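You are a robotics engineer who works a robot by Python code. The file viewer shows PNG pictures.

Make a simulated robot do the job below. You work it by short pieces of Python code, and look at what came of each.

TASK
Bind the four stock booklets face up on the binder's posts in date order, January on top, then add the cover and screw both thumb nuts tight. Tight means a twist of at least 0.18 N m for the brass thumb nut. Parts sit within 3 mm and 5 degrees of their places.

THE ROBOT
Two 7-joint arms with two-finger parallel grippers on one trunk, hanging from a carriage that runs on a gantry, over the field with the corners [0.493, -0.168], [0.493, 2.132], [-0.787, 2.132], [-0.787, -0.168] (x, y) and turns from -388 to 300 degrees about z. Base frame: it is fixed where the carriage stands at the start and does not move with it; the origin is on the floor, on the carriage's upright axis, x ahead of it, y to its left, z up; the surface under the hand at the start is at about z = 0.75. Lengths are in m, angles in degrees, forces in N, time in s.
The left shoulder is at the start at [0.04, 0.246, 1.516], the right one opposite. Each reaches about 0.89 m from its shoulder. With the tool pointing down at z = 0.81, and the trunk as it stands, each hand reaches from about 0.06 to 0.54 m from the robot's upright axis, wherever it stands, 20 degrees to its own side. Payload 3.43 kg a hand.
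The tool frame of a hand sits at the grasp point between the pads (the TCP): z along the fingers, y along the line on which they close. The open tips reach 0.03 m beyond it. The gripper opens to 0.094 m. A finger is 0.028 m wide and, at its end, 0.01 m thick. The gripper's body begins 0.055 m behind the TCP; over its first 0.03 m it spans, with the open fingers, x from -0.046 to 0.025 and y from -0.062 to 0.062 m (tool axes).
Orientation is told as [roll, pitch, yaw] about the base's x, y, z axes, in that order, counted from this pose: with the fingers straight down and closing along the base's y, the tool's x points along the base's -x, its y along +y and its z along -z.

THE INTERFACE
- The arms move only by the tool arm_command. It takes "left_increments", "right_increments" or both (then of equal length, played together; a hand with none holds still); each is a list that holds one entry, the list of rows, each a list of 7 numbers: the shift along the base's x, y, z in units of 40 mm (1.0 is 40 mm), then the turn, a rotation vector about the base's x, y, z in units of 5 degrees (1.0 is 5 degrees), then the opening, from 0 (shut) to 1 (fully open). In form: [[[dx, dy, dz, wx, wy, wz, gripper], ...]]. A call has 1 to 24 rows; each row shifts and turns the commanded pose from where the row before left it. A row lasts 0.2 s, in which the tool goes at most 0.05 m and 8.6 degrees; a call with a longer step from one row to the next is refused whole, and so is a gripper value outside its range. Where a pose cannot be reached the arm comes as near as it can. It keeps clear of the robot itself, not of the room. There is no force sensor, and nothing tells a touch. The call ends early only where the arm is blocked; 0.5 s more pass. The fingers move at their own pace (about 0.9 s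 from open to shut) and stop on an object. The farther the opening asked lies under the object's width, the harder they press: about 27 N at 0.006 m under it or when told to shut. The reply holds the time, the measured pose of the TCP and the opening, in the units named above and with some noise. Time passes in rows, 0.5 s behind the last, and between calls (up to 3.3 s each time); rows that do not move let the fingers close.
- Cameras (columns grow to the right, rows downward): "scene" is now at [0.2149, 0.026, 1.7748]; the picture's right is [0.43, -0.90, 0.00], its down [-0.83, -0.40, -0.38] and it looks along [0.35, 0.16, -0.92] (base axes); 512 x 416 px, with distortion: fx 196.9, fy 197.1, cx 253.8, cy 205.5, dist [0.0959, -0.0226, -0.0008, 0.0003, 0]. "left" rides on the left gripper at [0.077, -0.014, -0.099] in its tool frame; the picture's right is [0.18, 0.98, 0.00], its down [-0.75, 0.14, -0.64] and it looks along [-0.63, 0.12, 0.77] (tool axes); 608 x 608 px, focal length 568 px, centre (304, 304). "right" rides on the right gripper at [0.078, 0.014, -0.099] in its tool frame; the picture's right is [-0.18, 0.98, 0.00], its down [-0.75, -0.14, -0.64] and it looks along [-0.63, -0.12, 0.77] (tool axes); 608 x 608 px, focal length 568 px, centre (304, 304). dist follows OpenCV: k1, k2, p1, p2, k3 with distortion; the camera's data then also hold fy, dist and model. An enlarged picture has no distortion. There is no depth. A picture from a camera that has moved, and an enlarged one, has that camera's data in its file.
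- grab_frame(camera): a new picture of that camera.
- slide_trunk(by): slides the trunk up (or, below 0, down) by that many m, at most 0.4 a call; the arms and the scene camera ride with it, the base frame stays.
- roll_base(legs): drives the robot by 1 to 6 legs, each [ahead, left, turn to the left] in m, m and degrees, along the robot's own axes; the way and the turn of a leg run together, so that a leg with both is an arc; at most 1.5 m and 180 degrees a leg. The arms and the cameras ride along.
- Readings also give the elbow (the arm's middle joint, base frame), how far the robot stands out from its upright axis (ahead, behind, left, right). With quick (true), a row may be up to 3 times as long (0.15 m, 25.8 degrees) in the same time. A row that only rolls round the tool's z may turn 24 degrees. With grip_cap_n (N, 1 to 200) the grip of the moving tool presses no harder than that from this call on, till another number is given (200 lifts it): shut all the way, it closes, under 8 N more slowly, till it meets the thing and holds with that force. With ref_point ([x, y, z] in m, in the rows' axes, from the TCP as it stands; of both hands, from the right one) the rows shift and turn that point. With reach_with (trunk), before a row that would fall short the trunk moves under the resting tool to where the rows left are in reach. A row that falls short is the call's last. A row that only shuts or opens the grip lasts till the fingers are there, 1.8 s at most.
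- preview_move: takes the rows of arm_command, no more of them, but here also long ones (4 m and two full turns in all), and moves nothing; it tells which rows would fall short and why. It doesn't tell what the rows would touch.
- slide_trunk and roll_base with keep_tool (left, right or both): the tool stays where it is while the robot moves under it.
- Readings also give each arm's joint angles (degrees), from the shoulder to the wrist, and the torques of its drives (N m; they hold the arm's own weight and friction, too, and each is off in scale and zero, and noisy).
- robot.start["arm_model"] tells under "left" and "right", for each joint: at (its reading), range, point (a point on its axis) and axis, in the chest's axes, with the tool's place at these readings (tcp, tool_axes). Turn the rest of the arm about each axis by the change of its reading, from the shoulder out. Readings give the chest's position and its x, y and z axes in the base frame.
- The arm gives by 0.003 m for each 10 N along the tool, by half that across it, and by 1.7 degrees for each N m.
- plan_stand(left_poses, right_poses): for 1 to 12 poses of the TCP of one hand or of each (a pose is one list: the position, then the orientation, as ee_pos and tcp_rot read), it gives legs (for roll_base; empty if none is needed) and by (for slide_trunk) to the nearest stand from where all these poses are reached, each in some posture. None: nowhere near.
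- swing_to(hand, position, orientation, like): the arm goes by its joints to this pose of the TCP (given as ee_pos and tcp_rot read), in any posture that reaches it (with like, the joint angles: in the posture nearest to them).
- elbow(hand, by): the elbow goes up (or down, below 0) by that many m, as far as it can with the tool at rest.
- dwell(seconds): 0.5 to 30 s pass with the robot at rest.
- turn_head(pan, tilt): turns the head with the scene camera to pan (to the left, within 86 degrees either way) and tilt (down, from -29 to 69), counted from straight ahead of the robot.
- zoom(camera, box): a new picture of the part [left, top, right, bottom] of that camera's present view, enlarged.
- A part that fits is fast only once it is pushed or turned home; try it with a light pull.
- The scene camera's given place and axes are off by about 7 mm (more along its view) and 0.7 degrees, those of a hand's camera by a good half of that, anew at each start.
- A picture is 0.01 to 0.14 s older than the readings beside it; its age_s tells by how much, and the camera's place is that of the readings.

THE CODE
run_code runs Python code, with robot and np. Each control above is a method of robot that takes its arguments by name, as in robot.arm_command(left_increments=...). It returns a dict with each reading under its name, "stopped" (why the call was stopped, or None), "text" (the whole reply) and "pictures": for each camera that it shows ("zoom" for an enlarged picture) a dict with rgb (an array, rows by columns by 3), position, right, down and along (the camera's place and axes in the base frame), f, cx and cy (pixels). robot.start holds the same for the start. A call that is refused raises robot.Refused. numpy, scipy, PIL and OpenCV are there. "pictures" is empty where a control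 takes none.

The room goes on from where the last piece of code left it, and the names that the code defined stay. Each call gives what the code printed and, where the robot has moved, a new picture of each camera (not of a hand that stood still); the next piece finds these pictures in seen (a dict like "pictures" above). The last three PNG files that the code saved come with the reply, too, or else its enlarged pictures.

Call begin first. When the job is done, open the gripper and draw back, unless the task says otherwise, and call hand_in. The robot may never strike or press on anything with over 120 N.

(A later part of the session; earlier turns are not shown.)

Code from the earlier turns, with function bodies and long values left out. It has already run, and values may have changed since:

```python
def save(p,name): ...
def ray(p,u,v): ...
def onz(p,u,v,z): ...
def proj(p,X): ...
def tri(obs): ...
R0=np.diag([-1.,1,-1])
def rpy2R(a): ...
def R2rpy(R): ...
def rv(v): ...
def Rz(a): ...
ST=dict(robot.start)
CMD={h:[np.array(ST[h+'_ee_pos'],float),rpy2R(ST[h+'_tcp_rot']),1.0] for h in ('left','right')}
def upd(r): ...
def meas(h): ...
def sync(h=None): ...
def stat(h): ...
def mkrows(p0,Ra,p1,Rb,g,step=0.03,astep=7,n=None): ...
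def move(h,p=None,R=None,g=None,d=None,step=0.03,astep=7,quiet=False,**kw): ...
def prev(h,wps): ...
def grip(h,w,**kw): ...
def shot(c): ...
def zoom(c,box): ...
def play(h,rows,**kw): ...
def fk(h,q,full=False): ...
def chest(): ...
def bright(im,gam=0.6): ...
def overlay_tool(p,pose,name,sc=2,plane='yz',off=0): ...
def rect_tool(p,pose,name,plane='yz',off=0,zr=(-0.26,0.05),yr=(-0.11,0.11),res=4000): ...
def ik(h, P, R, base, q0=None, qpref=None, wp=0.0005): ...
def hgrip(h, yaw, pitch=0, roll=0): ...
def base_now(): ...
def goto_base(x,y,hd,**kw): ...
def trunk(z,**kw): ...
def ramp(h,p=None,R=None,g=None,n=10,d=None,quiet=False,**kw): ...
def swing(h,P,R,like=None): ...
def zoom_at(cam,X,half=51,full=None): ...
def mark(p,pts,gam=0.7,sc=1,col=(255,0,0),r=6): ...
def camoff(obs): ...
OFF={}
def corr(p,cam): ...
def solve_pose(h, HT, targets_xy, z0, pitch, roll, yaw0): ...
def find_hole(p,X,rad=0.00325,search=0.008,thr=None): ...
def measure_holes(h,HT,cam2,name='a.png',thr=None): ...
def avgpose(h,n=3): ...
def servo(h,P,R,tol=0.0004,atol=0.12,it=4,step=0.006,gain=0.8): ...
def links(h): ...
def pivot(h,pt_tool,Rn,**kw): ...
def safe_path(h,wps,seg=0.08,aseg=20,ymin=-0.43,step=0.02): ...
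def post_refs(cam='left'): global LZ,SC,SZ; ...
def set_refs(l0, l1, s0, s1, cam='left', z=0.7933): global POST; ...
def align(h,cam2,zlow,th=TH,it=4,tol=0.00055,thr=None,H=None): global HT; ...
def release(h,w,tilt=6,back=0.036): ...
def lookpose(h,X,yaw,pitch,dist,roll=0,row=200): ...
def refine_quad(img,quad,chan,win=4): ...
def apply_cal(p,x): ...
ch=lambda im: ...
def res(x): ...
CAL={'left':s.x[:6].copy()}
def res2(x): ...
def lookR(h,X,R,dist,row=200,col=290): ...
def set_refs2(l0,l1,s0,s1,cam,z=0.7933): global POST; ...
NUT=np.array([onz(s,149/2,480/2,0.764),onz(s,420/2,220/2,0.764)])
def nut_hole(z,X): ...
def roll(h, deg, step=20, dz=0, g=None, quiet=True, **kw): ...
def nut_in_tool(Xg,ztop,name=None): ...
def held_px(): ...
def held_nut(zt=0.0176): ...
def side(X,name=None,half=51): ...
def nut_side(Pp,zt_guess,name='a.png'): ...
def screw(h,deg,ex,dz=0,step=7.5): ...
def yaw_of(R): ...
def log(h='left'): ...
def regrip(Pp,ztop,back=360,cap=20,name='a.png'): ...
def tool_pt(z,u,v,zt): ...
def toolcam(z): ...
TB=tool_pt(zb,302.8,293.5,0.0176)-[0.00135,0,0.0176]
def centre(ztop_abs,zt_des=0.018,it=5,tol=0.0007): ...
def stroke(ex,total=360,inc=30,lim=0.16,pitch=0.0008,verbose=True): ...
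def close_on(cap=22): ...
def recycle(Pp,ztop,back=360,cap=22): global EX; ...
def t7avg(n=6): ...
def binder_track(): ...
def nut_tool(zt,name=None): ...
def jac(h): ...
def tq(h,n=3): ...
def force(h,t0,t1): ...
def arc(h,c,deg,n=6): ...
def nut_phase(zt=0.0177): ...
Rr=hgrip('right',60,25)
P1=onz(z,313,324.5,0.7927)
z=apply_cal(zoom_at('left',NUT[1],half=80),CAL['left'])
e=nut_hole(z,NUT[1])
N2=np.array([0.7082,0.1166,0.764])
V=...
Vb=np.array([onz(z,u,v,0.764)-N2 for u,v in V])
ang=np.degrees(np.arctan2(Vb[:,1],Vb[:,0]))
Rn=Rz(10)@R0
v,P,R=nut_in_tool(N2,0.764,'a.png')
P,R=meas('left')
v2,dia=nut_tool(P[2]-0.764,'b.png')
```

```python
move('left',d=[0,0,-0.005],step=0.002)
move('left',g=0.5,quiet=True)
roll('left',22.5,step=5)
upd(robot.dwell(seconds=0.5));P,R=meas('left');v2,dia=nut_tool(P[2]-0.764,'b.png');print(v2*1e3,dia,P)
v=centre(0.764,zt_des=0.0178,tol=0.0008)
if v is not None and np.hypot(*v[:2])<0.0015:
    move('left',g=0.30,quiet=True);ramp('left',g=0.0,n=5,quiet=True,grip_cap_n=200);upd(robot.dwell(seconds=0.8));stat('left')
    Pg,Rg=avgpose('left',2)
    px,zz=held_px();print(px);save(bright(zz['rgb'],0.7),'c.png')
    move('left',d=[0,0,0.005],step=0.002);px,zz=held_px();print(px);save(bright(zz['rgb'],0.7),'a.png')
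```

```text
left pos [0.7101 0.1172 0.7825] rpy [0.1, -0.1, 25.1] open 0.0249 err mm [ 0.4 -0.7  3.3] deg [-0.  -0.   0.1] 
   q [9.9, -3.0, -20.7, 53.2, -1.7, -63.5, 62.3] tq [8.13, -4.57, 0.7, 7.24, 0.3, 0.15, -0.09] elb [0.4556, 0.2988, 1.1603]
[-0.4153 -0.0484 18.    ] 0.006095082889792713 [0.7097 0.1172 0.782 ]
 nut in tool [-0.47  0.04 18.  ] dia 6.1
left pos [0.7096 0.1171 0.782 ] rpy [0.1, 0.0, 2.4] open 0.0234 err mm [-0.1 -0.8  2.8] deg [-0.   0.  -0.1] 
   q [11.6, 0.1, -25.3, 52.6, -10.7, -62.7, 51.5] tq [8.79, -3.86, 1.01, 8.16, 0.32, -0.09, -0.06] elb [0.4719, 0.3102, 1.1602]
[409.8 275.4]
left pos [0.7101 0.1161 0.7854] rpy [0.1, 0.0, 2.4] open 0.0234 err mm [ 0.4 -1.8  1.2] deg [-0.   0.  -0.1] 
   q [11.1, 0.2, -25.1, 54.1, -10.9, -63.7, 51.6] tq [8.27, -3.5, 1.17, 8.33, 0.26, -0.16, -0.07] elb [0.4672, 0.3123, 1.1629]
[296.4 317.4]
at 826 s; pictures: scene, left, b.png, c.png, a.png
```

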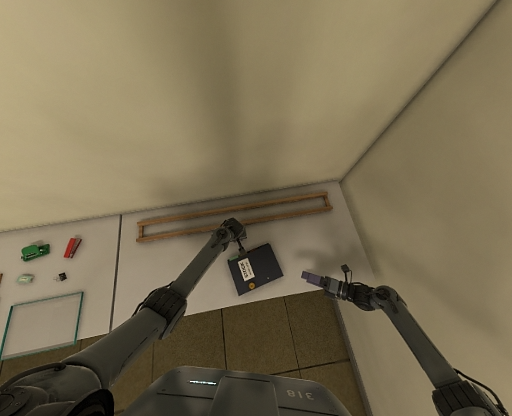

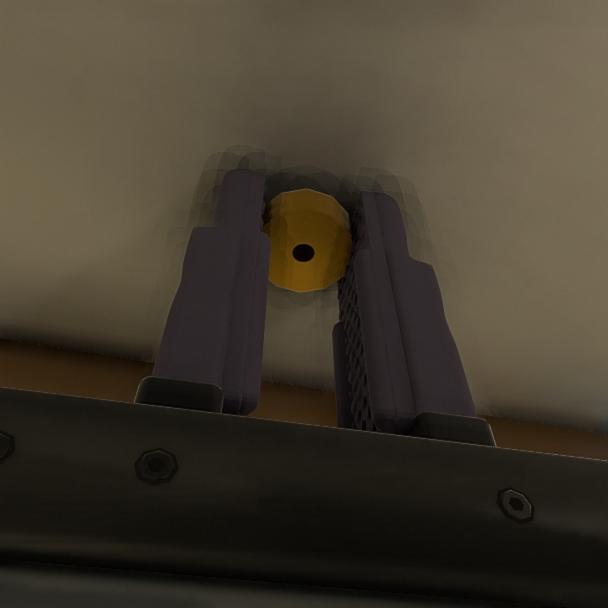

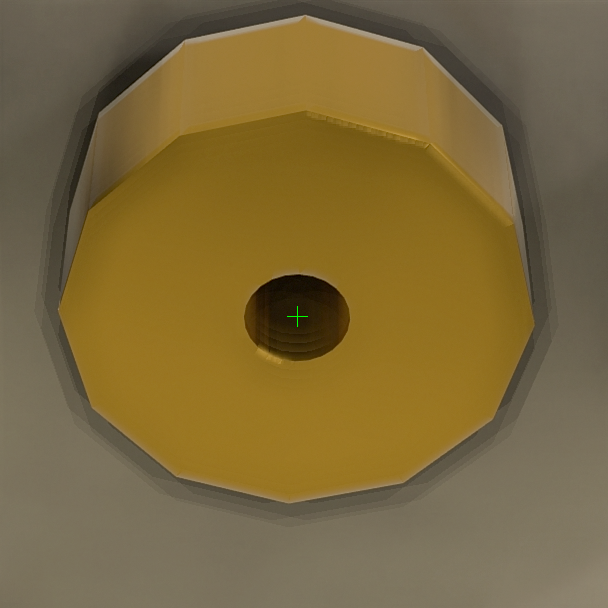

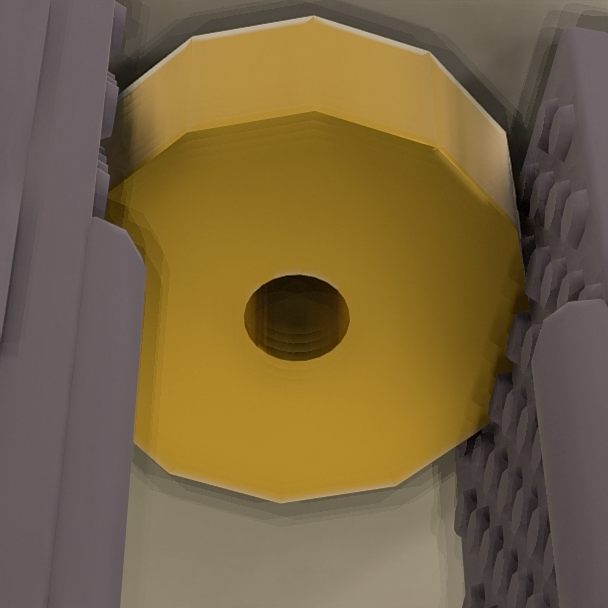

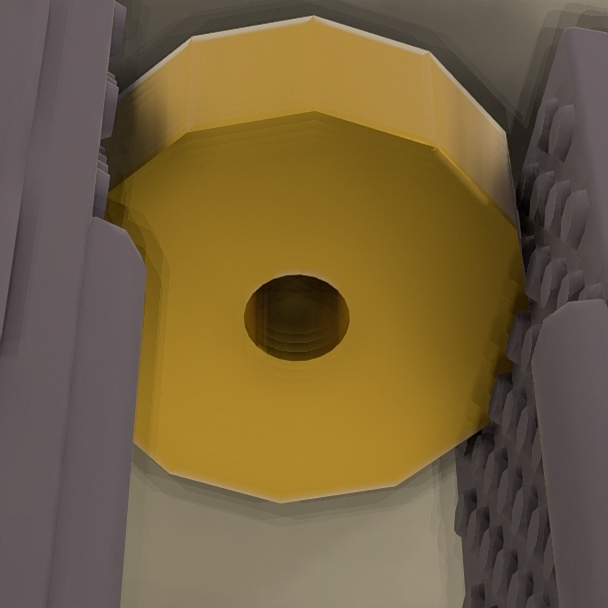

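```python
EX=np.array([-0.00045,0,0])
move('left',p=[0.707,0.116,0.86],step=0.012,quiet=True)
safe_path('left',[([P1[0],P1[1],0.857],Rz(10)@R0)],step=0.02)
print(held_px()[0])
m=robot.start['arm_model']['left'];print(m.keys() if isinstance(m,dict) else type(m))
print([j['range'] for j in (m['joints'] if 'joints' in m else [])])
```

```text
left pos [0.4994 0.0014 0.8588] rpy [0.0, 0.0, 10.0] open 0.0234 err mm [-1.3 -0.3  1.8] deg [-0. -0. -0.] 
   q [-2.2, 1.3, -56.2, 81.3, 5.5, -78.9, 75.5] tq [3.33, -10.12, 0.04, 9.56, 0.23, -0.03, -0.08] elb [0.3791, 0.327, 1.1487]
[415.1 281.8]
dict_keys(['at', 'range', 'point', 'axis', 'slides', 'tcp', 'tool_axes'])
[]
at 831 s; pictures: scene, left, 1406_zoom.png
```

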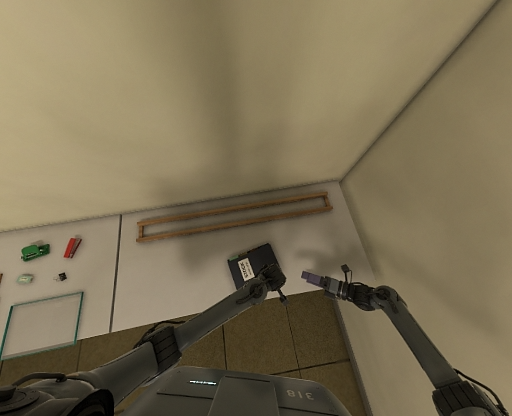

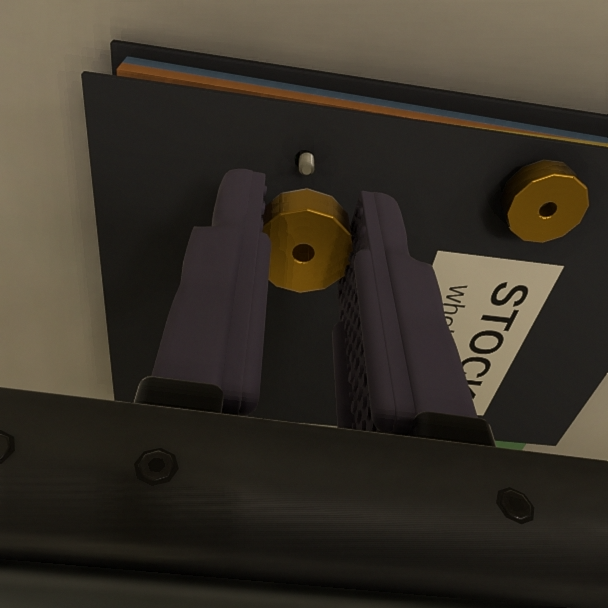

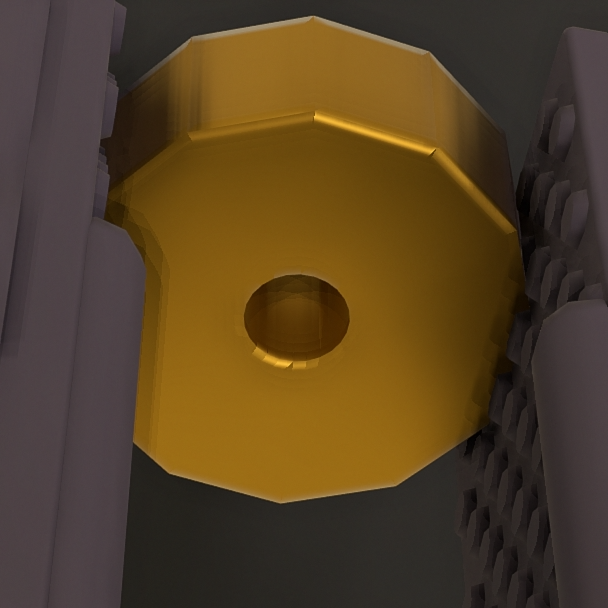

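```python
print(m['range'])
ZS=[]
def look_post():
    P,R=avgpose('left',2);z=apply_cal(zoom_at('left',P1,half=51),CAL['left']);ZS.append((z,P,R));print(P,yaw_of(R),ST['left_joint angles'],ST['left_elbow'],proj(z,P1));return z
roll('left',90,step=15);z=look_post();save(mark(z,[P1]),'a.png')
roll('left',-90,step=15);z=look_post();save(mark(z,[P1]),'b.png')
roll('left',-78,step=15);z=look_post();save(mark(z,[P1]),'c.png')
```

```text
[[-66.0, 170.0], [-23.0, 147.0], [-147.0, 147.0], [2.0, 144.0], [-84.0, 84.0], [-115.0, 115.0], [-172.0, 172.0]]
[0.4988 0.0003 0.857 ] -80.09999999999997 [7.8, 3.9, -59.5, 77.9, -37.9, -75.7, 31.0] [0.4388, 0.3276, 1.1542] [295.4581 358.6106]
[0.4999 0.0012 0.8581] 9.700000000000001 [-2.5, 1.2, -56.3, 81.3, 7.0, -78.4, 74.0] [0.3765, 0.3291, 1.1452] [296.9677 355.2052]
[0.5003 0.0012 0.858 ] 87.69999999999996 [-7.5, -7.1, -52.7, 77.2, 42.0, -74.3, 113.8] [0.3424, 0.2875, 1.1562] [294.6853 354.8156]
at 839 s; pictures: scene, left, a.png, b.png, c.png
```

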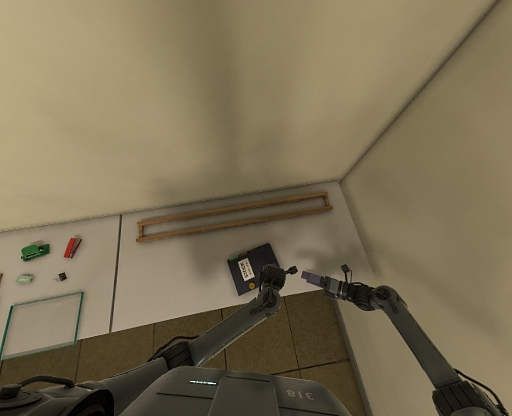

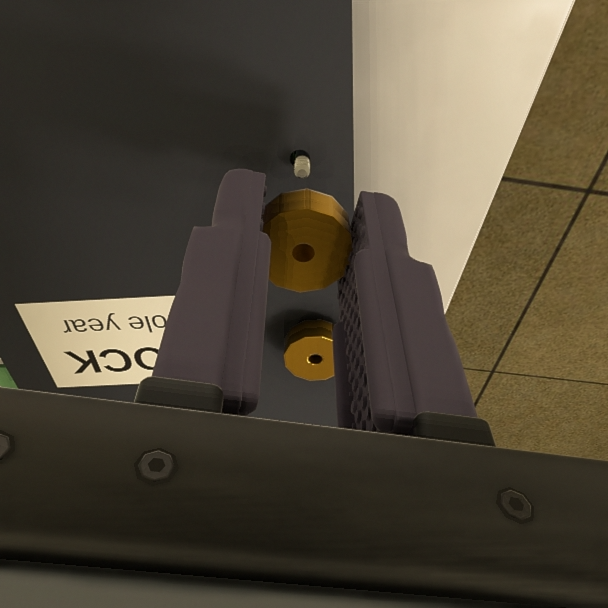

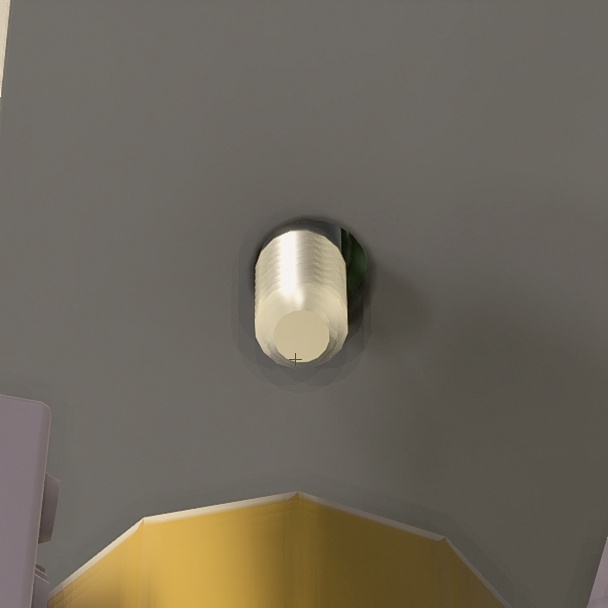

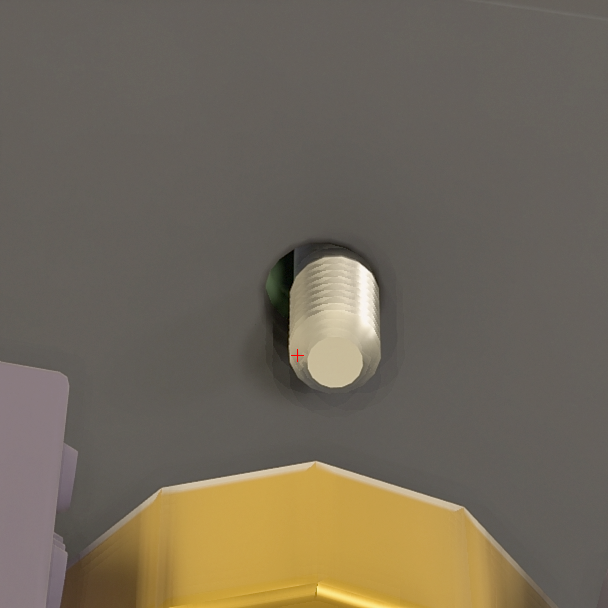

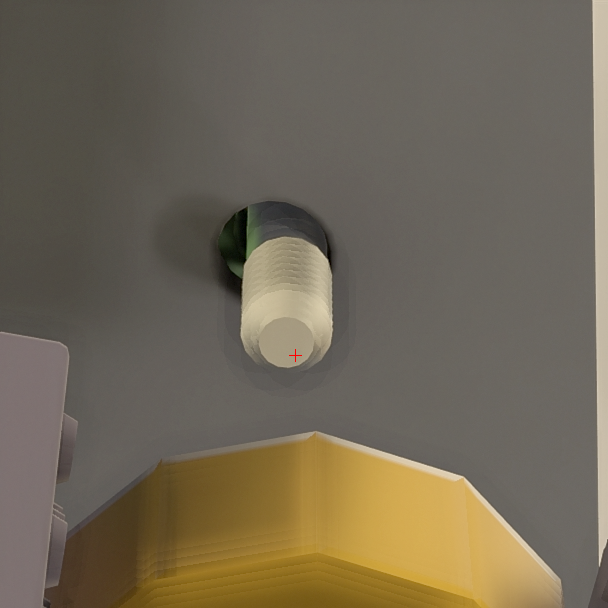

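```python
px=[(301.5,335),(334.5,362),(286.5,342)]
ob=[(ZS[i][0],*px[i]) for i in range(3)]
X,res=tri(ob);print(X,res)
for (z_,P_,R_),p_ in zip(ZS,px):
    Y=onz(z_,*p_,0.7927);print(Y,np.round((R_.T@(Y-P_)-TB)*1e3,2))
Pr=lookR('right',P1+[0,0,0.005],Rr,0.35,row=180);print(Pr)
move('right',p=Pr,step=0.015)
zr,im=side(P1+[0,0,0.01]);save(mark(corr(zr,'right'),[P1]),'a.png');print(proj(corr(zr,'right'),P1))
```

```text
[0.501  0.0028 0.791 ] [array([ 6. , -7.1]), array([-19.8, -10.1]), array([ 0.3, 16.4])]
[0.5006 0.0031 0.7927] [ 1.59  1.98 64.34]
[0.5004 0.0037 0.7927] [-1.78  2.24 65.39]
[0.5013 0.001  0.7927] [-0.67 -1.19 65.3 ]
[ 0.4695 -0.2134  0.8645]
right pos [ 0.4678 -0.2163  0.8655] rpy [-65.0, 0.1, 150.0] open 0.094 err mm [-1.7 -2.9  1. ] deg [-0.1 -0.1  0. ] 
   q [-6.8, 41.4, -26.7, 62.7, -56.1, 34.0, -108.1] tq [3.89, 9.7, 4.64, 3.6, -0.76, 0.84, 0.25] elb [0.1992, -0.3351, 1.2279]
[307.7646 213.4144]
at 840 s; pictures: scene, right, a.png
```

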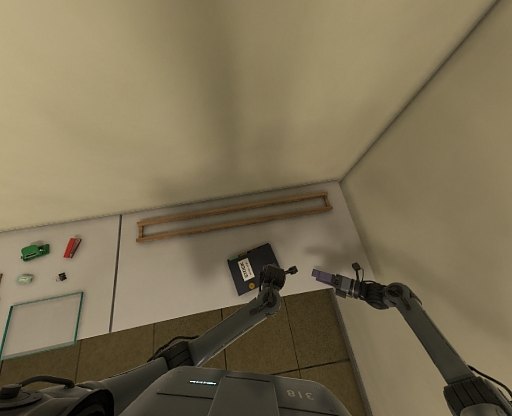

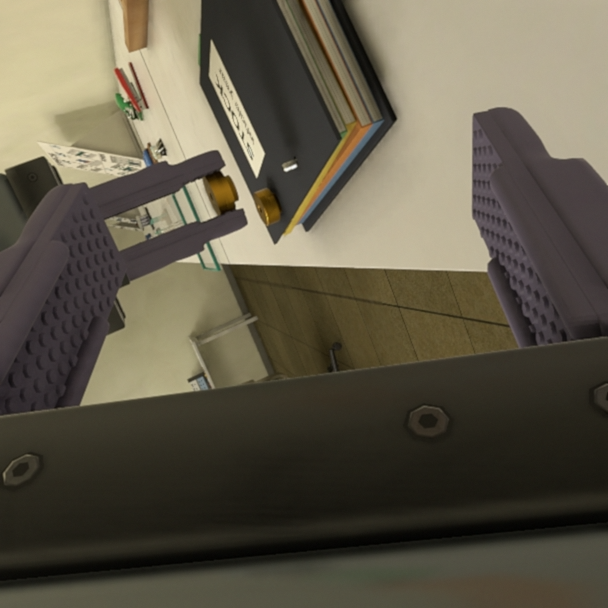

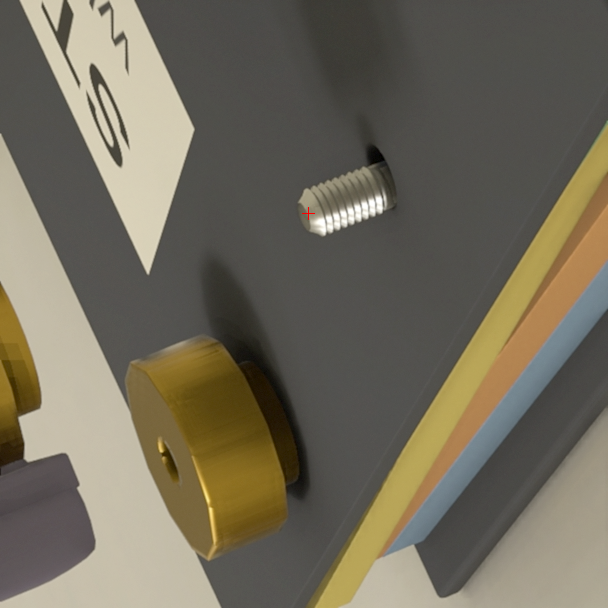

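```python
P1=np.array([0.5010,0.0020,0.7927])
o,ds=camoff([(zr,303,216,P1)]);print(o);OFF['right']=o
print(proj(corr(zr,'right'),P1))
Ri=Rz(88)@R0
servo('left',np.r_[P1[:2],0.84]-Ri@EX,Ri,it=2)
Pm,Rm=servo('left',np.r_[P1[:2],0.8285]-Ri@EX,Ri,it=3)
print(Pm,nut_side(P1,Pm[2]-0.018,'a.png'))
```

```text
[-0.008  -0.0013 -0.0061]
[303.0208 216.0183]
servo 1 err mm [1.32 0.45 0.1 ] deg [0.11 0.2  0.2 ] cmd-meas [-0.3  1.6 -1.3]
servo 2 err mm [ 0.02 -0.1  -1.7 ] deg [ 0.19 -0.21  0.2 ] cmd-meas [ 0.8  0.8 -0.9]
[0.501  0.0014 0.8268] [ 0.0004 -0.      0.0153]
at 848 s; pictures: scene, left, a.png
```

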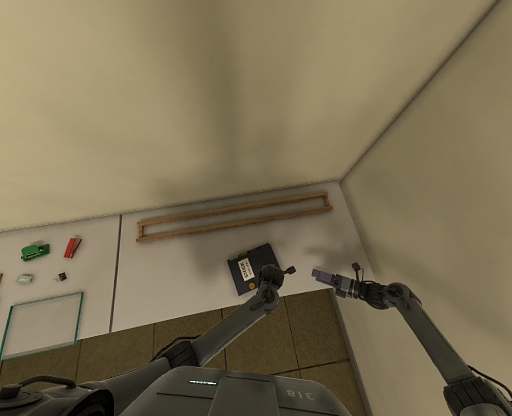

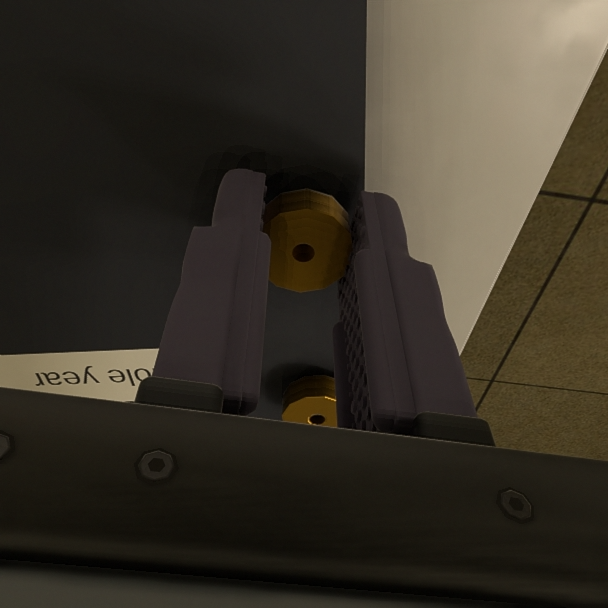

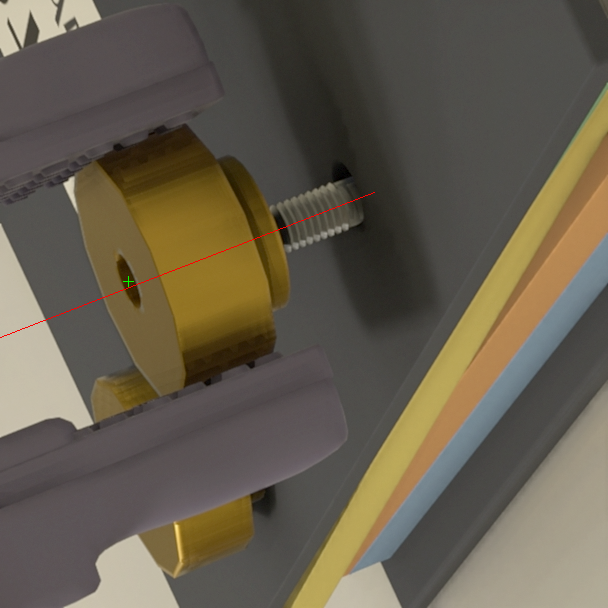

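```python
move('left',d=[-0.0002,0.0003,0],quiet=True)
t0L=tq('left')
for i in range(6):
    move('left',d=[0,0,-0.0015],quiet=True)
    P,R=meas('left');s=nut_side(P1,P[2]-0.018,'a.png');F=force('left',t0L,tq('left'))
    print(i,np.round(CMD['left'][0],4),P,None if s is None else np.round(s*1e3,1),np.round(F[:3],1))
    if F[2]>6: break
save(bright(zoom('left',[240,185,370,315])['rgb'],0.7),'b.png')
```

```text
0 [0.5016 0.0025 0.8244] [0.4998 0.0015 0.8259] [ 0.3 -0.  14.1] [-0.2 -0.3 -0.1]
1 [0.5016 0.0025 0.8229] [0.5009 0.0009 0.825 ] [ 0.3 -0.  13.1] [-0.1 -0.   0.2]
2 [0.5016 0.0025 0.8214] [0.5008 0.0009 0.8247] [-0.9  0.1 13.1] [0.3 2.4 0.5]
3 [0.5016 0.0025 0.8199] [0.5002 0.002  0.8204] [-1.1  0.1 10. ] [-0.  -0.   0.1]
4 [0.5016 0.0025 0.8184] [0.4999 0.0007 0.8192] [-1.2  0.1  8. ] [ 0.3  1.5 -0.3]
5 [0.5016 0.0025 0.8169] [0.4999 0.0007 0.8191] [-1.2  0.1  7.9] [-0.5  1.1  3.2]
at 862 s; pictures: scene, left, a.png, b.png
```

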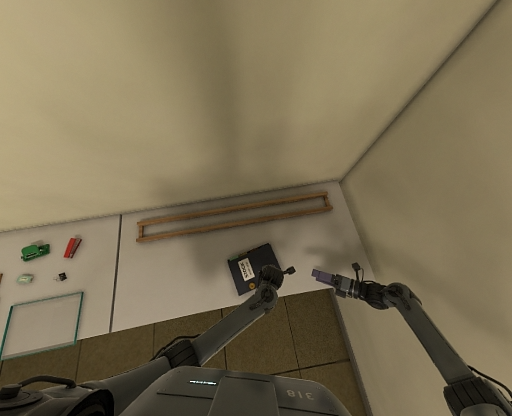

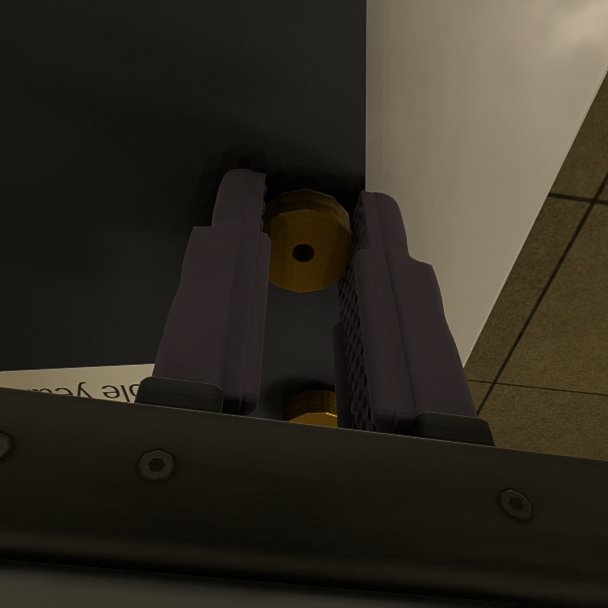

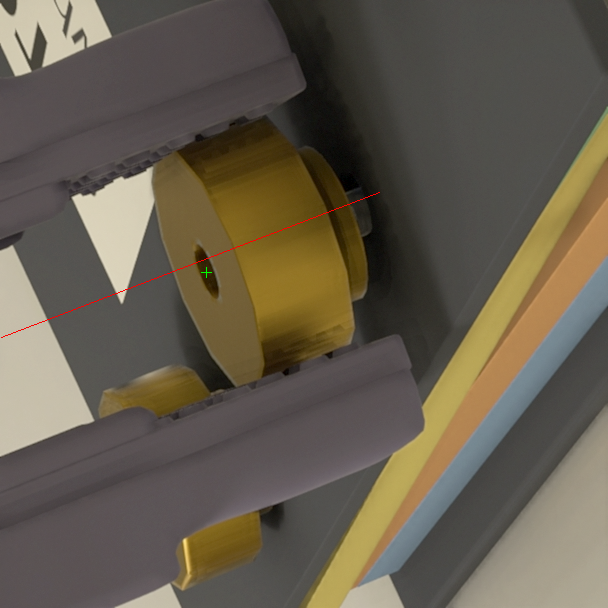

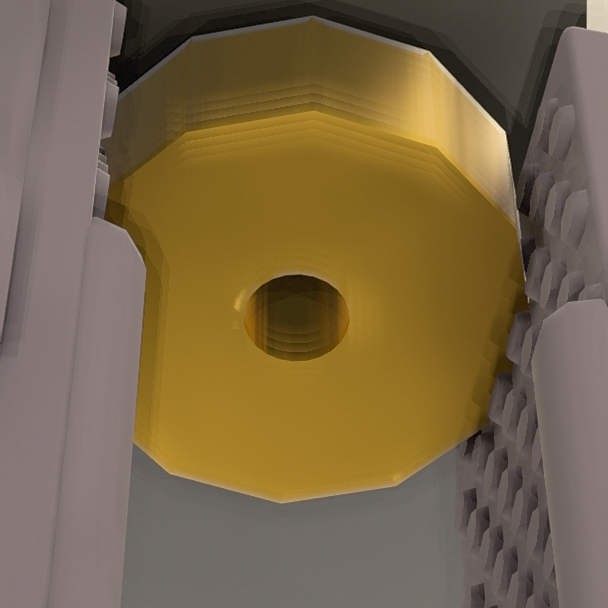

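```python
move('left',d=[0.0008,0,0],quiet=True)
P,R=meas('left');s=nut_side(P1,P[2]-0.018,'a.png');F=force('left',t0L,tq('left'));print(P,None if s is None else np.round(s*1e3,1),np.round(F[:3],1))
TOT2=stroke(EX,total=180,inc=30)
P,R=meas('left');s=nut_side(P1,P[2]-0.018,'b.png');F=force('left',t0L,tq('left'));print(P,None if s is None else np.round(s*1e3,1),np.round(F[:3],1))
stat('left')
```

```text
[0.5    0.0006 0.8191] [-1.1  0.1  7.9] [-1.6  1.4  3.7]
yaw 57.9 lag -0.1 P [0.5    0.0005 0.8191] cmd-P [ 2.1  2.1 -2.2] open 0.0234 q7 106 tq [4.17, -10.22, -0.94, 8.77, 0.2, 0.31, -0.09]
yaw 28.0 lag -0.0 P [0.5    0.0004 0.819 ] cmd-P [ 2.   2.4 -2.2] open 0.0234 q7 93 tq [4.61, -9.84, -0.03, 9.66, 0.4, 0.27, -0.06]
yaw -2.1 lag -0.1 P [0.5    0.0004 0.819 ] cmd-P [ 1.9  2.6 -2.3] open 0.0234 q7 78 tq [5.5, -9.05, 1.14, 8.8, 0.55, 0.19, -0.05]
yaw -32.3 lag -0.3 P [0.4999 0.0006 0.8189] cmd-P [ 2.1  2.6 -2.2] open 0.0234 q7 66 tq [5.96, -6.3, 1.98, 8.18, 0.49, -0.3, -0.1]
yaw -62.2 lag -0.2 P [0.5    0.0006 0.8188] cmd-P [ 2.2  2.8 -2.2] open 0.0234 q7 51 tq [6.57, -5.65, 2.6, 6.86, 0.58, -0.31, -0.12]
yaw -92.3 lag -0.3 P [0.5001 0.0007 0.8188] cmd-P [ 2.3  2.7 -2.3] open 0.0234 q7 38 tq [7.39, -7.46, 4.01, 7.28, 0.39, -0.34, -0.04]
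turned 180 t7 [-0.09, -0.06, -0.05, -0.1, -0.12, -0.04]
[0.5001 0.0007 0.8188] [-0.6  0.   8.1] [-7.6 -0.2  1.2]
left pos [0.5002 0.0006 0.8188] rpy [0.0, 0.1, -92.1] open 0.0234 err mm [-2.2 -2.8  2.3] deg [ 0.2  0.2 -0.1] 
   q [19.5, 3.2, -75.1, 66.6, -44.6, -61.4, 37.6] tq [7.57, -7.74, 4.0, 7.86, 0.78, -0.23, -0.04] elb [0.4966, 0.3044, 1.1699]
at 873 s; pictures: scene, left, a.png, b.png
```

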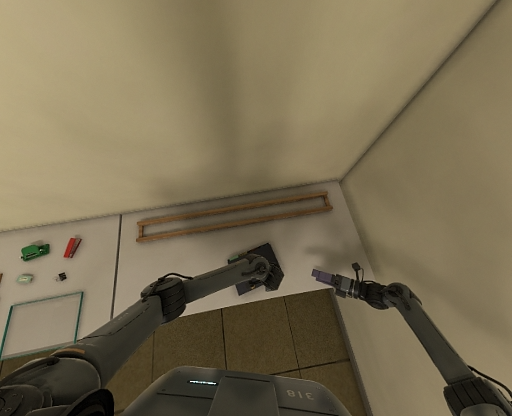

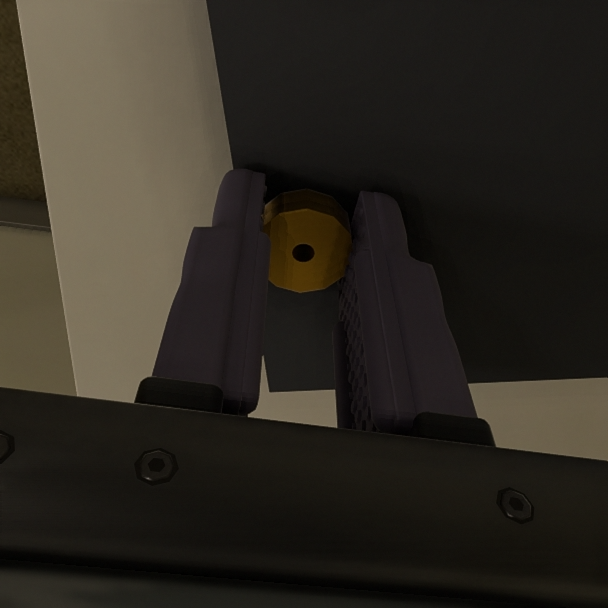

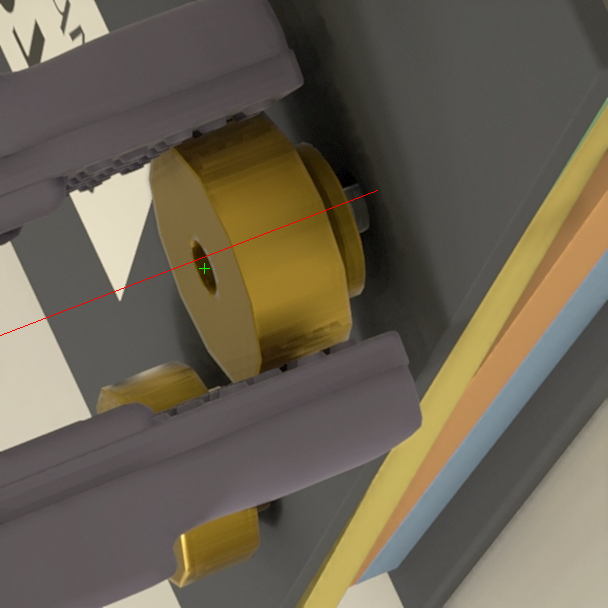

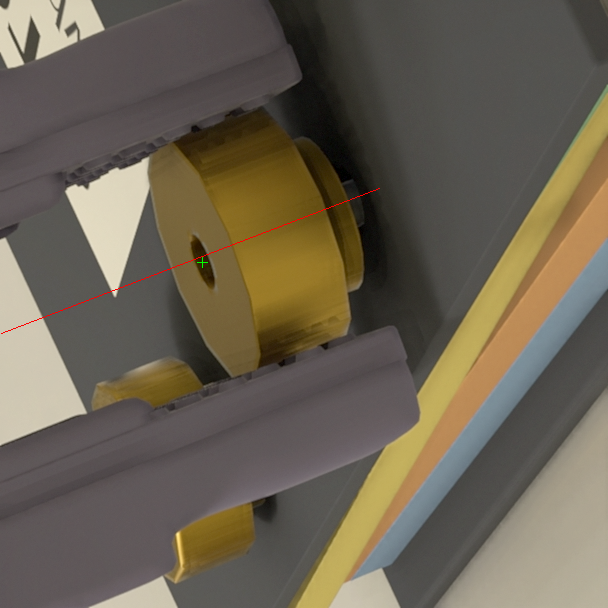

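```python
move('left',d=[-0.0009,-0.001,-0.0003],quiet=True)
TOT2+=stroke(EX,total=180,inc=30)
P,R=meas('left');s=nut_side(P1,P[2]-0.018,'b.png');F=force('left',t0L,tq('left'));print(P,None if s is None else np.round(s*1e3,1),np.round(F[:3],1))
stat('left')
save(bright(zoom('left',[240,185,370,315])['rgb'],0.7),'a.png')
```

```text
yaw -122.2 lag -0.2 P [0.5003 0.0005 0.8187] cmd-P [ 1.4  1.9 -2.5] open 0.0234 q7 21 tq [8.24, -9.03, 4.32, 6.78, 0.95, -0.02, -0.06]
yaw -152.2 lag -0.2 P [ 0.5006 -0.0001  0.8184] cmd-P [ 1.3  2.3 -2.3] open 0.0234 q7 2 tq [8.8, -8.91, 5.27, 6.25, 1.02, -0.02, -0.1]
yaw 178.1 lag 0.1 P [ 0.5006 -0.0002  0.8183] cmd-P [ 1.3  2.2 -2.3] open 0.0234 q7 -18 tq [8.62, -8.77, 5.29, 5.53, 0.87, 0.01, -0.11]
yaw 147.9 lag -0.1 P [ 0.5007 -0.0003  0.8183] cmd-P [ 1.2  2.1 -2.3] open 0.0234 q7 -39 tq [9.91, -8.93, 6.66, 4.84, 0.96, -0.18, -0.12]
yaw 117.8 lag -0.2 P [ 0.5007 -0.0004  0.8182] cmd-P [ 1.   2.  -2.3] open 0.0234 q7 -61 tq [9.32, -9.14, 6.91, 4.42, 1.0, -0.13, -0.07]
yaw 88.2 lag 0.2 P [0.5006 0.0001 0.8169] cmd-P [ 0.9  1.4 -1.1] open 0.0234 q7 -92 tq [9.13, -9.68, 6.36, 5.06, 1.15, 0.08, -0.07]
turned 180 t7 [-0.06, -0.1, -0.11, -0.12, -0.07, -0.07]
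[0.5006 0.0001 0.8169] [ 0.2 -0.   6.3] [-6.3  2.9 -9.5]
left pos [0.5006 0.0001 0.817 ] rpy [0.1, -0.1, 87.9] open 0.0234 err mm [-0.9 -1.4  1.2] deg [ 0.  -0.1 -0.1] 
   q [48.2, -8.0, -122.8, 64.6, -49.6, -27.1, -92.4] tq [9.25, -9.88, 6.64, 4.72, 0.96, 0.03, 0.0] elb [0.5914, 0.2167, 1.2566]
at 881 s; pictures: scene, left, b.png, a.png
```

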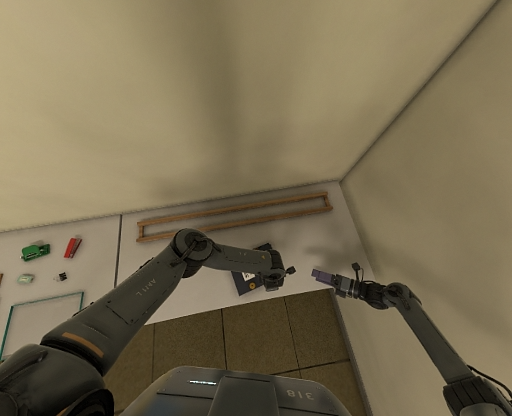

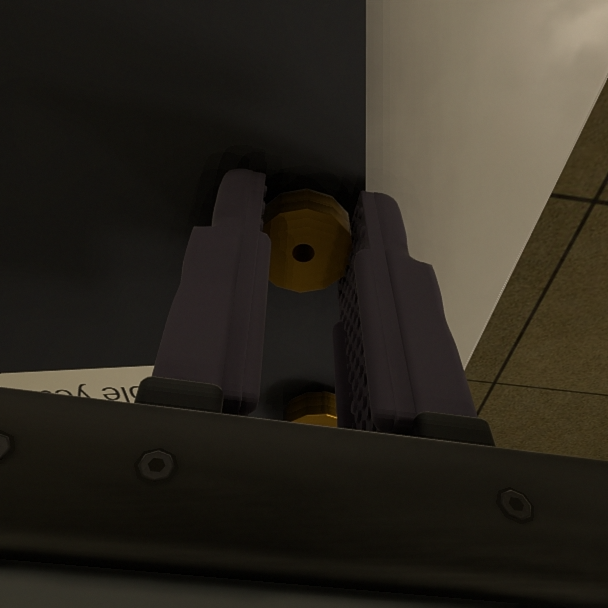

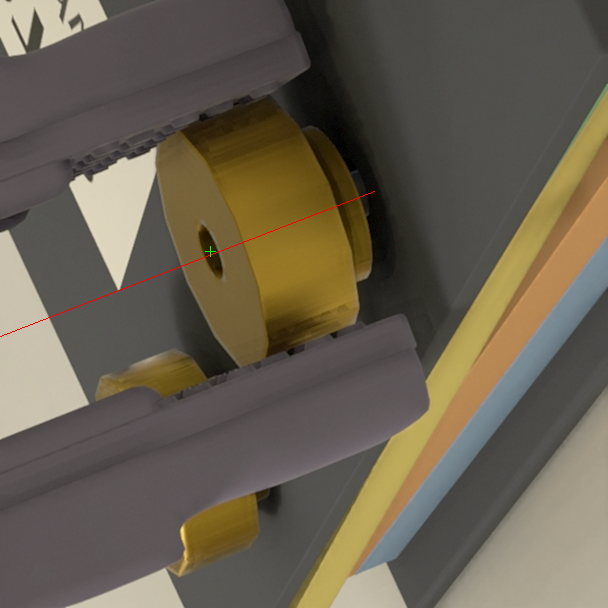

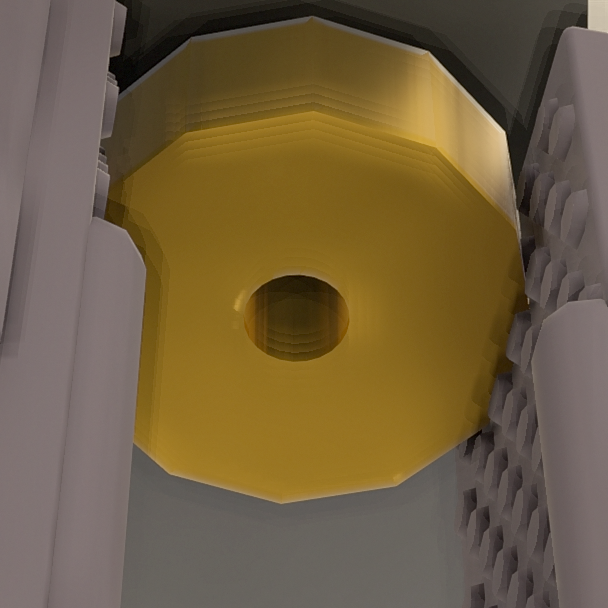

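```python
ok=recycle(P1,0.0070);print(ok,EX)
P,R=meas('left');s=nut_side(P1,P1[2]+0.007,'a.png');print(P,None if s is None else np.round(s*1e3,1));stat('left')
```

```text
nut in tool [ 0.27 -0.23 18.9 ] dia 6.1
yaw 88.0 lag -0.0 P [0.5006 0.0005 0.8185] cmd-P [ 0.9  1.  -1.7] open 0.0233 q7 121 tq [2.97, -11.2, -1.44, 8.53, 0.33, -0.1, -0.07]
 gripped [ 0.25  1.9  18.8 ]
True [0.0003 0.     0.    ]
[0.5006 0.0005 0.8185] [-0.2  0.   6.4]
left pos [0.5006 0.0005 0.8185] rpy [0.3, 0.0, 88.0] open 0.0233 err mm [-0.9 -1.   1.7] deg [-0.1  0.1 -0. ] 
   q [-7.3, -8.8, -47.9, 69.5, 31.0, -68.2, 121.1] tq [2.97, -11.2, -1.44, 8.53, 0.33, -0.1, -0.07] elb [0.3421, 0.2803, 1.1566]
at 892 s; pictures: scene, b.png, a.png
```

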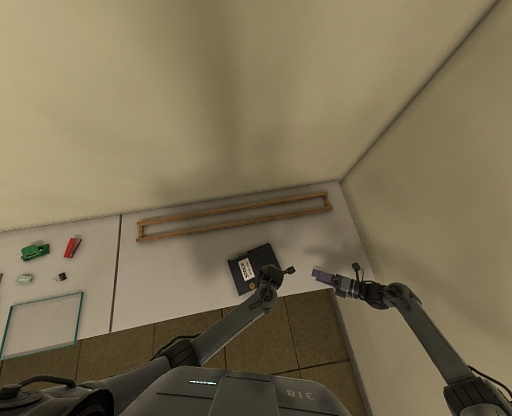

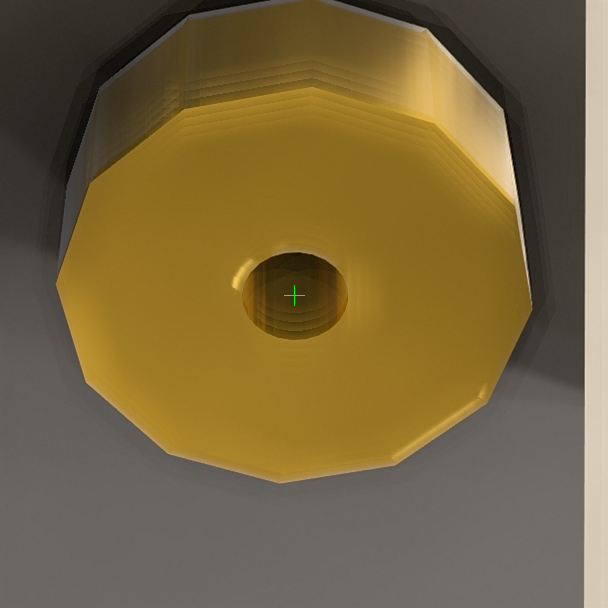

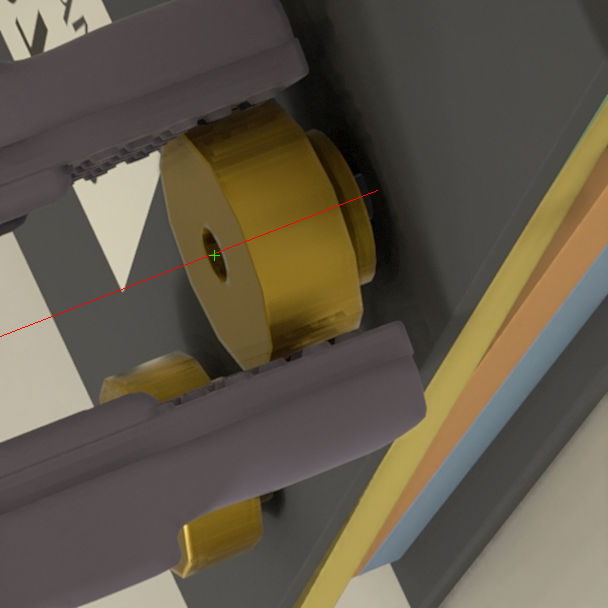

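```python
EX=np.array([0.0001,0,0])
move('left',d=[0,0,-0.0005],quiet=True)
TOT2+=stroke(EX,total=360,inc=30,lim=0.11)
P,R=meas('left');s=nut_side(P1,P1[2]+0.006,'a.png');print(TOT2,P,None if s is None else np.round(s*1e3,1));stat('left')
```

```text
yaw 58.3 lag 0.3 P [0.5008 0.0003 0.8184] cmd-P [ 0.7  1.2 -2.1] open 0.0233 q7 106 tq [3.39, -10.43, -1.21, 9.07, 0.27, -0.15, -0.09]
yaw 27.7 lag -0.3 P [ 0.5004 -0.0002  0.8173] cmd-P [ 1.1  1.7 -1.1] open 0.0233 q7 94 tq [4.06, -9.5, -0.31, 9.0, 0.2, -0.09, -0.07]
yaw -2.1 lag -0.1 P [ 0.5003 -0.0004  0.8172] cmd-P [ 1.3  1.8 -1.1] open 0.0233 q7 79 tq [4.76, -7.16, 0.65, 8.67, 0.29, -0.35, -0.1]
yaw -32.2 lag -0.2 P [ 0.4999 -0.0006  0.8171] cmd-P [ 1.6  2.  -1. ] open 0.0233 q7 67 tq [5.23, -8.27, 1.18, 8.42, 0.12, -0.05, -0.1]
yaw -61.9 lag 0.1 P [0.5003 0.0001 0.818 ] cmd-P [ 1.2  1.3 -2. ] open 0.0233 q7 52 tq [5.69, -6.56, 2.29, 7.84, 0.15, -0.35, -0.05]
yaw -92.1 lag -0.1 P [0.5    0.0001 0.8179] cmd-P [ 1.5  1.2 -2. ] open 0.0233 q7 37 tq [7.32, -7.76, 3.74, 7.28, 0.44, -0.3, -0.11]
yaw -122.2 lag -0.2 P [0.4998 0.0003 0.8178] cmd-P [ 1.6  1.1 -1.9] open 0.0233 q7 21 tq [8.37, -7.08, 4.27, 6.81, 0.46, -0.33, -0.11]
yaw -152.3 lag -0.3 P [0.4998 0.0004 0.8178] cmd-P [ 1.6  1.  -2. ] open 0.0233 q7 2 tq [8.89, -7.6, 5.24, 5.77, 0.48, -0.37, -0.08]
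yaw 177.8 lag -0.2 P [0.5018 0.0008 0.8184] cmd-P [-0.4  0.6 -2.7] open 0.0233 q7 -18 tq [9.44, -7.34, 5.5, 5.22, 0.56, -0.44, -0.08]
yaw 148.0 lag -0.0 P [0.502  0.001  0.8183] cmd-P [-0.6  0.5 -2.6] open 0.0233 q7 -39 tq [9.91, -7.08, 5.79, 4.43, 0.53, -0.42, -0.1]
yaw 118.0 lag -0.0 P [0.5023 0.0011 0.8183] cmd-P [-0.9  0.4 -2.7] open 0.0233 q7 -62 tq [9.45, -7.25, 6.18, 3.1, 0.42, -0.56, -0.04]
yaw 87.9 lag -0.1 P [0.4998 0.0018 0.8181] cmd-P [ 1.7 -0.3 -2.6] open 0.0233 q7 -92 tq [9.04, -9.32, 6.62, 4.26, 1.01, -0.11, -0.07]
turned 360 t7 [-0.09, -0.07, -0.1, -0.1, -0.05, -0.11, -0.11, -0.08, -0.08, -0.1, -0.04, -0.07]
720 [0.4998 0.0018 0.8181] [-0.2  0.   5.6]
left pos [0.4998 0.0018 0.8181] rpy [0.2, 0.0, 87.9] open 0.0233 err mm [-1.7  0.3  2.6] deg [-0.1 -0.  -0.1] 
   q [48.6, -8.0, -123.1, 65.0, -49.7, -26.7, -91.8] tq [9.04, -9.32, 6.62, 4.26, 1.01, -0.11, -0.07] elb [0.5927, 0.2137, 1.2565]
at 906 s; pictures: scene, a.png
```

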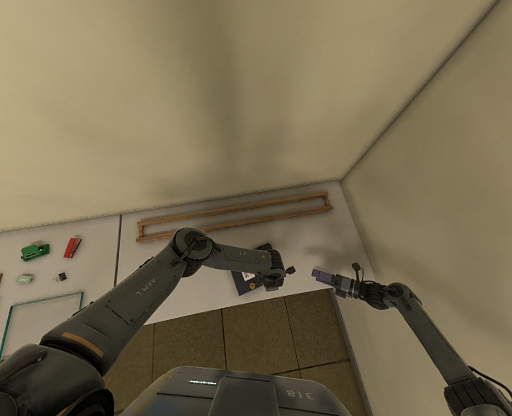

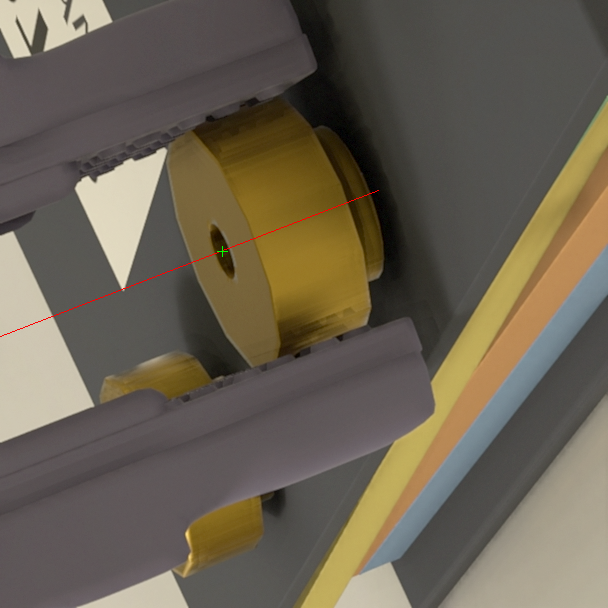

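```python
ok=recycle(P1,0.0062);print(ok,EX)
if ok:
    move('left',d=[0,0,-0.0005],quiet=True)
    TOT2+=stroke(EX,total=360,inc=30,lim=0.09)
    P,R=meas('left');s=nut_side(P1,P1[2]+0.005,'a.png');print(TOT2,P,None if s is None else np.round(s*1e3,1));stat('left')
```

```text
nut in tool [-0.06 -0.36 20.5 ] dia 6.1
 nut in tool [-0.55  0.15 19.2 ] dia 6.1
 nut in tool [-1.37  0.16 19.2 ] dia 6.1
 nut in tool [-1.05  0.04 19.2 ] dia 6.1
 nut in tool [ 0.44  0.07 17.3 ] dia 6.1
yaw 87.8 lag -0.2 P [0.4991 0.0007 0.8162] cmd-P [ 2.4  2.7 -2.7] open 0.0235 q7 122 tq [3.16, -11.22, -1.56, 8.39, 0.29, -0.07, -0.07]
 gripped [ 0.77  1.91 17.3 ]
True [0.0008 0.     0.    ]
yaw 58.1 lag 0.1 P [0.5006 0.0011 0.8155] cmd-P [ 1.3  2.1 -2.6] open 0.0235 q7 107 tq [3.45, -10.25, -1.42, 8.47, 0.14, -0.2, -0.08]
yaw 27.6 lag -0.4 P [0.5008 0.0008 0.8154] cmd-P [ 1.4  2.2 -2.5] open 0.0235 q7 94 tq [3.22, -8.52, -0.52, 8.69, 0.18, -0.53, -0.12]
yaw -1.8 lag 0.2 P [0.5018 0.0011 0.816 ] cmd-P [ 0.5  1.5 -3.2] open 0.0235 q7 80 tq [4.08, -6.9, 0.57, 8.01, 0.33, -0.17, -0.04]
yaw -31.9 lag 0.1 P [0.5015 0.0006 0.8159] cmd-P [ 0.7  1.6 -3.2] open 0.0235 q7 67 tq [5.27, -6.51, 1.55, 7.95, 0.22, -0.34, -0.06]
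yaw -62.1 lag -0.1 P [0.4999 0.0013 0.8168] cmd-P [ 2.   0.6 -4.1] open 0.0235 q7 52 tq [6.82, -8.11, 3.08, 8.28, 0.43, -0.34, -0.07]
yaw -92.1 lag -0.1 P [0.499  0.001  0.8168] cmd-P [ 2.5  0.8 -4.2] open 0.0235 q7 37 tq [6.95, -8.82, 3.03, 7.7, 0.23, -0.03, -0.08]
yaw -122.1 lag -0.1 P [0.4985 0.0012 0.8167] cmd-P [ 2.6  0.7 -4.2] open 0.0235 q7 21 tq [8.15, -7.94, 4.56, 6.73, 0.51, -0.25, -0.15]
yaw -152.0 lag -0.0 P [0.4978 0.0008 0.8157] cmd-P [ 3.   1.4 -3.2] open 0.0235 q7 2 tq [9.18, -6.3, 5.18, 5.92, 0.3, -0.56, -0.11]
yaw 177.8 lag -0.2 P [0.499  0.0012 0.8152] cmd-P [ 1.7  1.4 -2.8] open 0.0235 q7 -18 tq [9.63, -7.24, 5.49, 4.98, 0.55, -0.38, -0.1]
yaw 147.7 lag -0.3 P [0.4994 0.0026 0.8154] cmd-P [ 1.4  0.4 -3.1] open 0.0235 q7 -38 tq [9.68, -7.7, 6.11, 4.05, 0.55, -0.34, -0.09]
yaw 117.9 lag -0.1 P [0.4999 0.003  0.8153] cmd-P [ 1.2  0.3 -3. ] open 0.0235 q7 -62 tq [10.17, -8.42, 6.51, 3.25, 1.01, -0.35, -0.07]
yaw 87.7 lag -0.3 P [0.5001 0.0036 0.8148] cmd-P [ 1.4 -0.2 -2.6] open 0.0235 q7 -93 tq [10.44, -8.52, 7.06, 4.62, 0.88, -0.28, -0.13]
turned 360 t7 [-0.08, -0.12, -0.04, -0.06, -0.07, -0.08, -0.15, -0.11, -0.1, -0.09, -0.07, -0.13]
1080 [0.5001 0.0036 0.8148] [-0.3  0.   5. ]
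left pos [0.5001 0.0036 0.8148] rpy [0.1, -0.1, 87.7] open 0.0235 err mm [-1.4  0.2  2.6] deg [ 0.  -0.1 -0.3] 
   q [47.9, -7.6, -122.6, 64.6, -49.4, -27.4, -92.9] tq [10.44, -8.52, 7.06, 4.62, 0.88, -0.28, -0.13] elb [0.5905, 0.218, 1.2537]
at 934 s; pictures: scene, b.png, a.png
```

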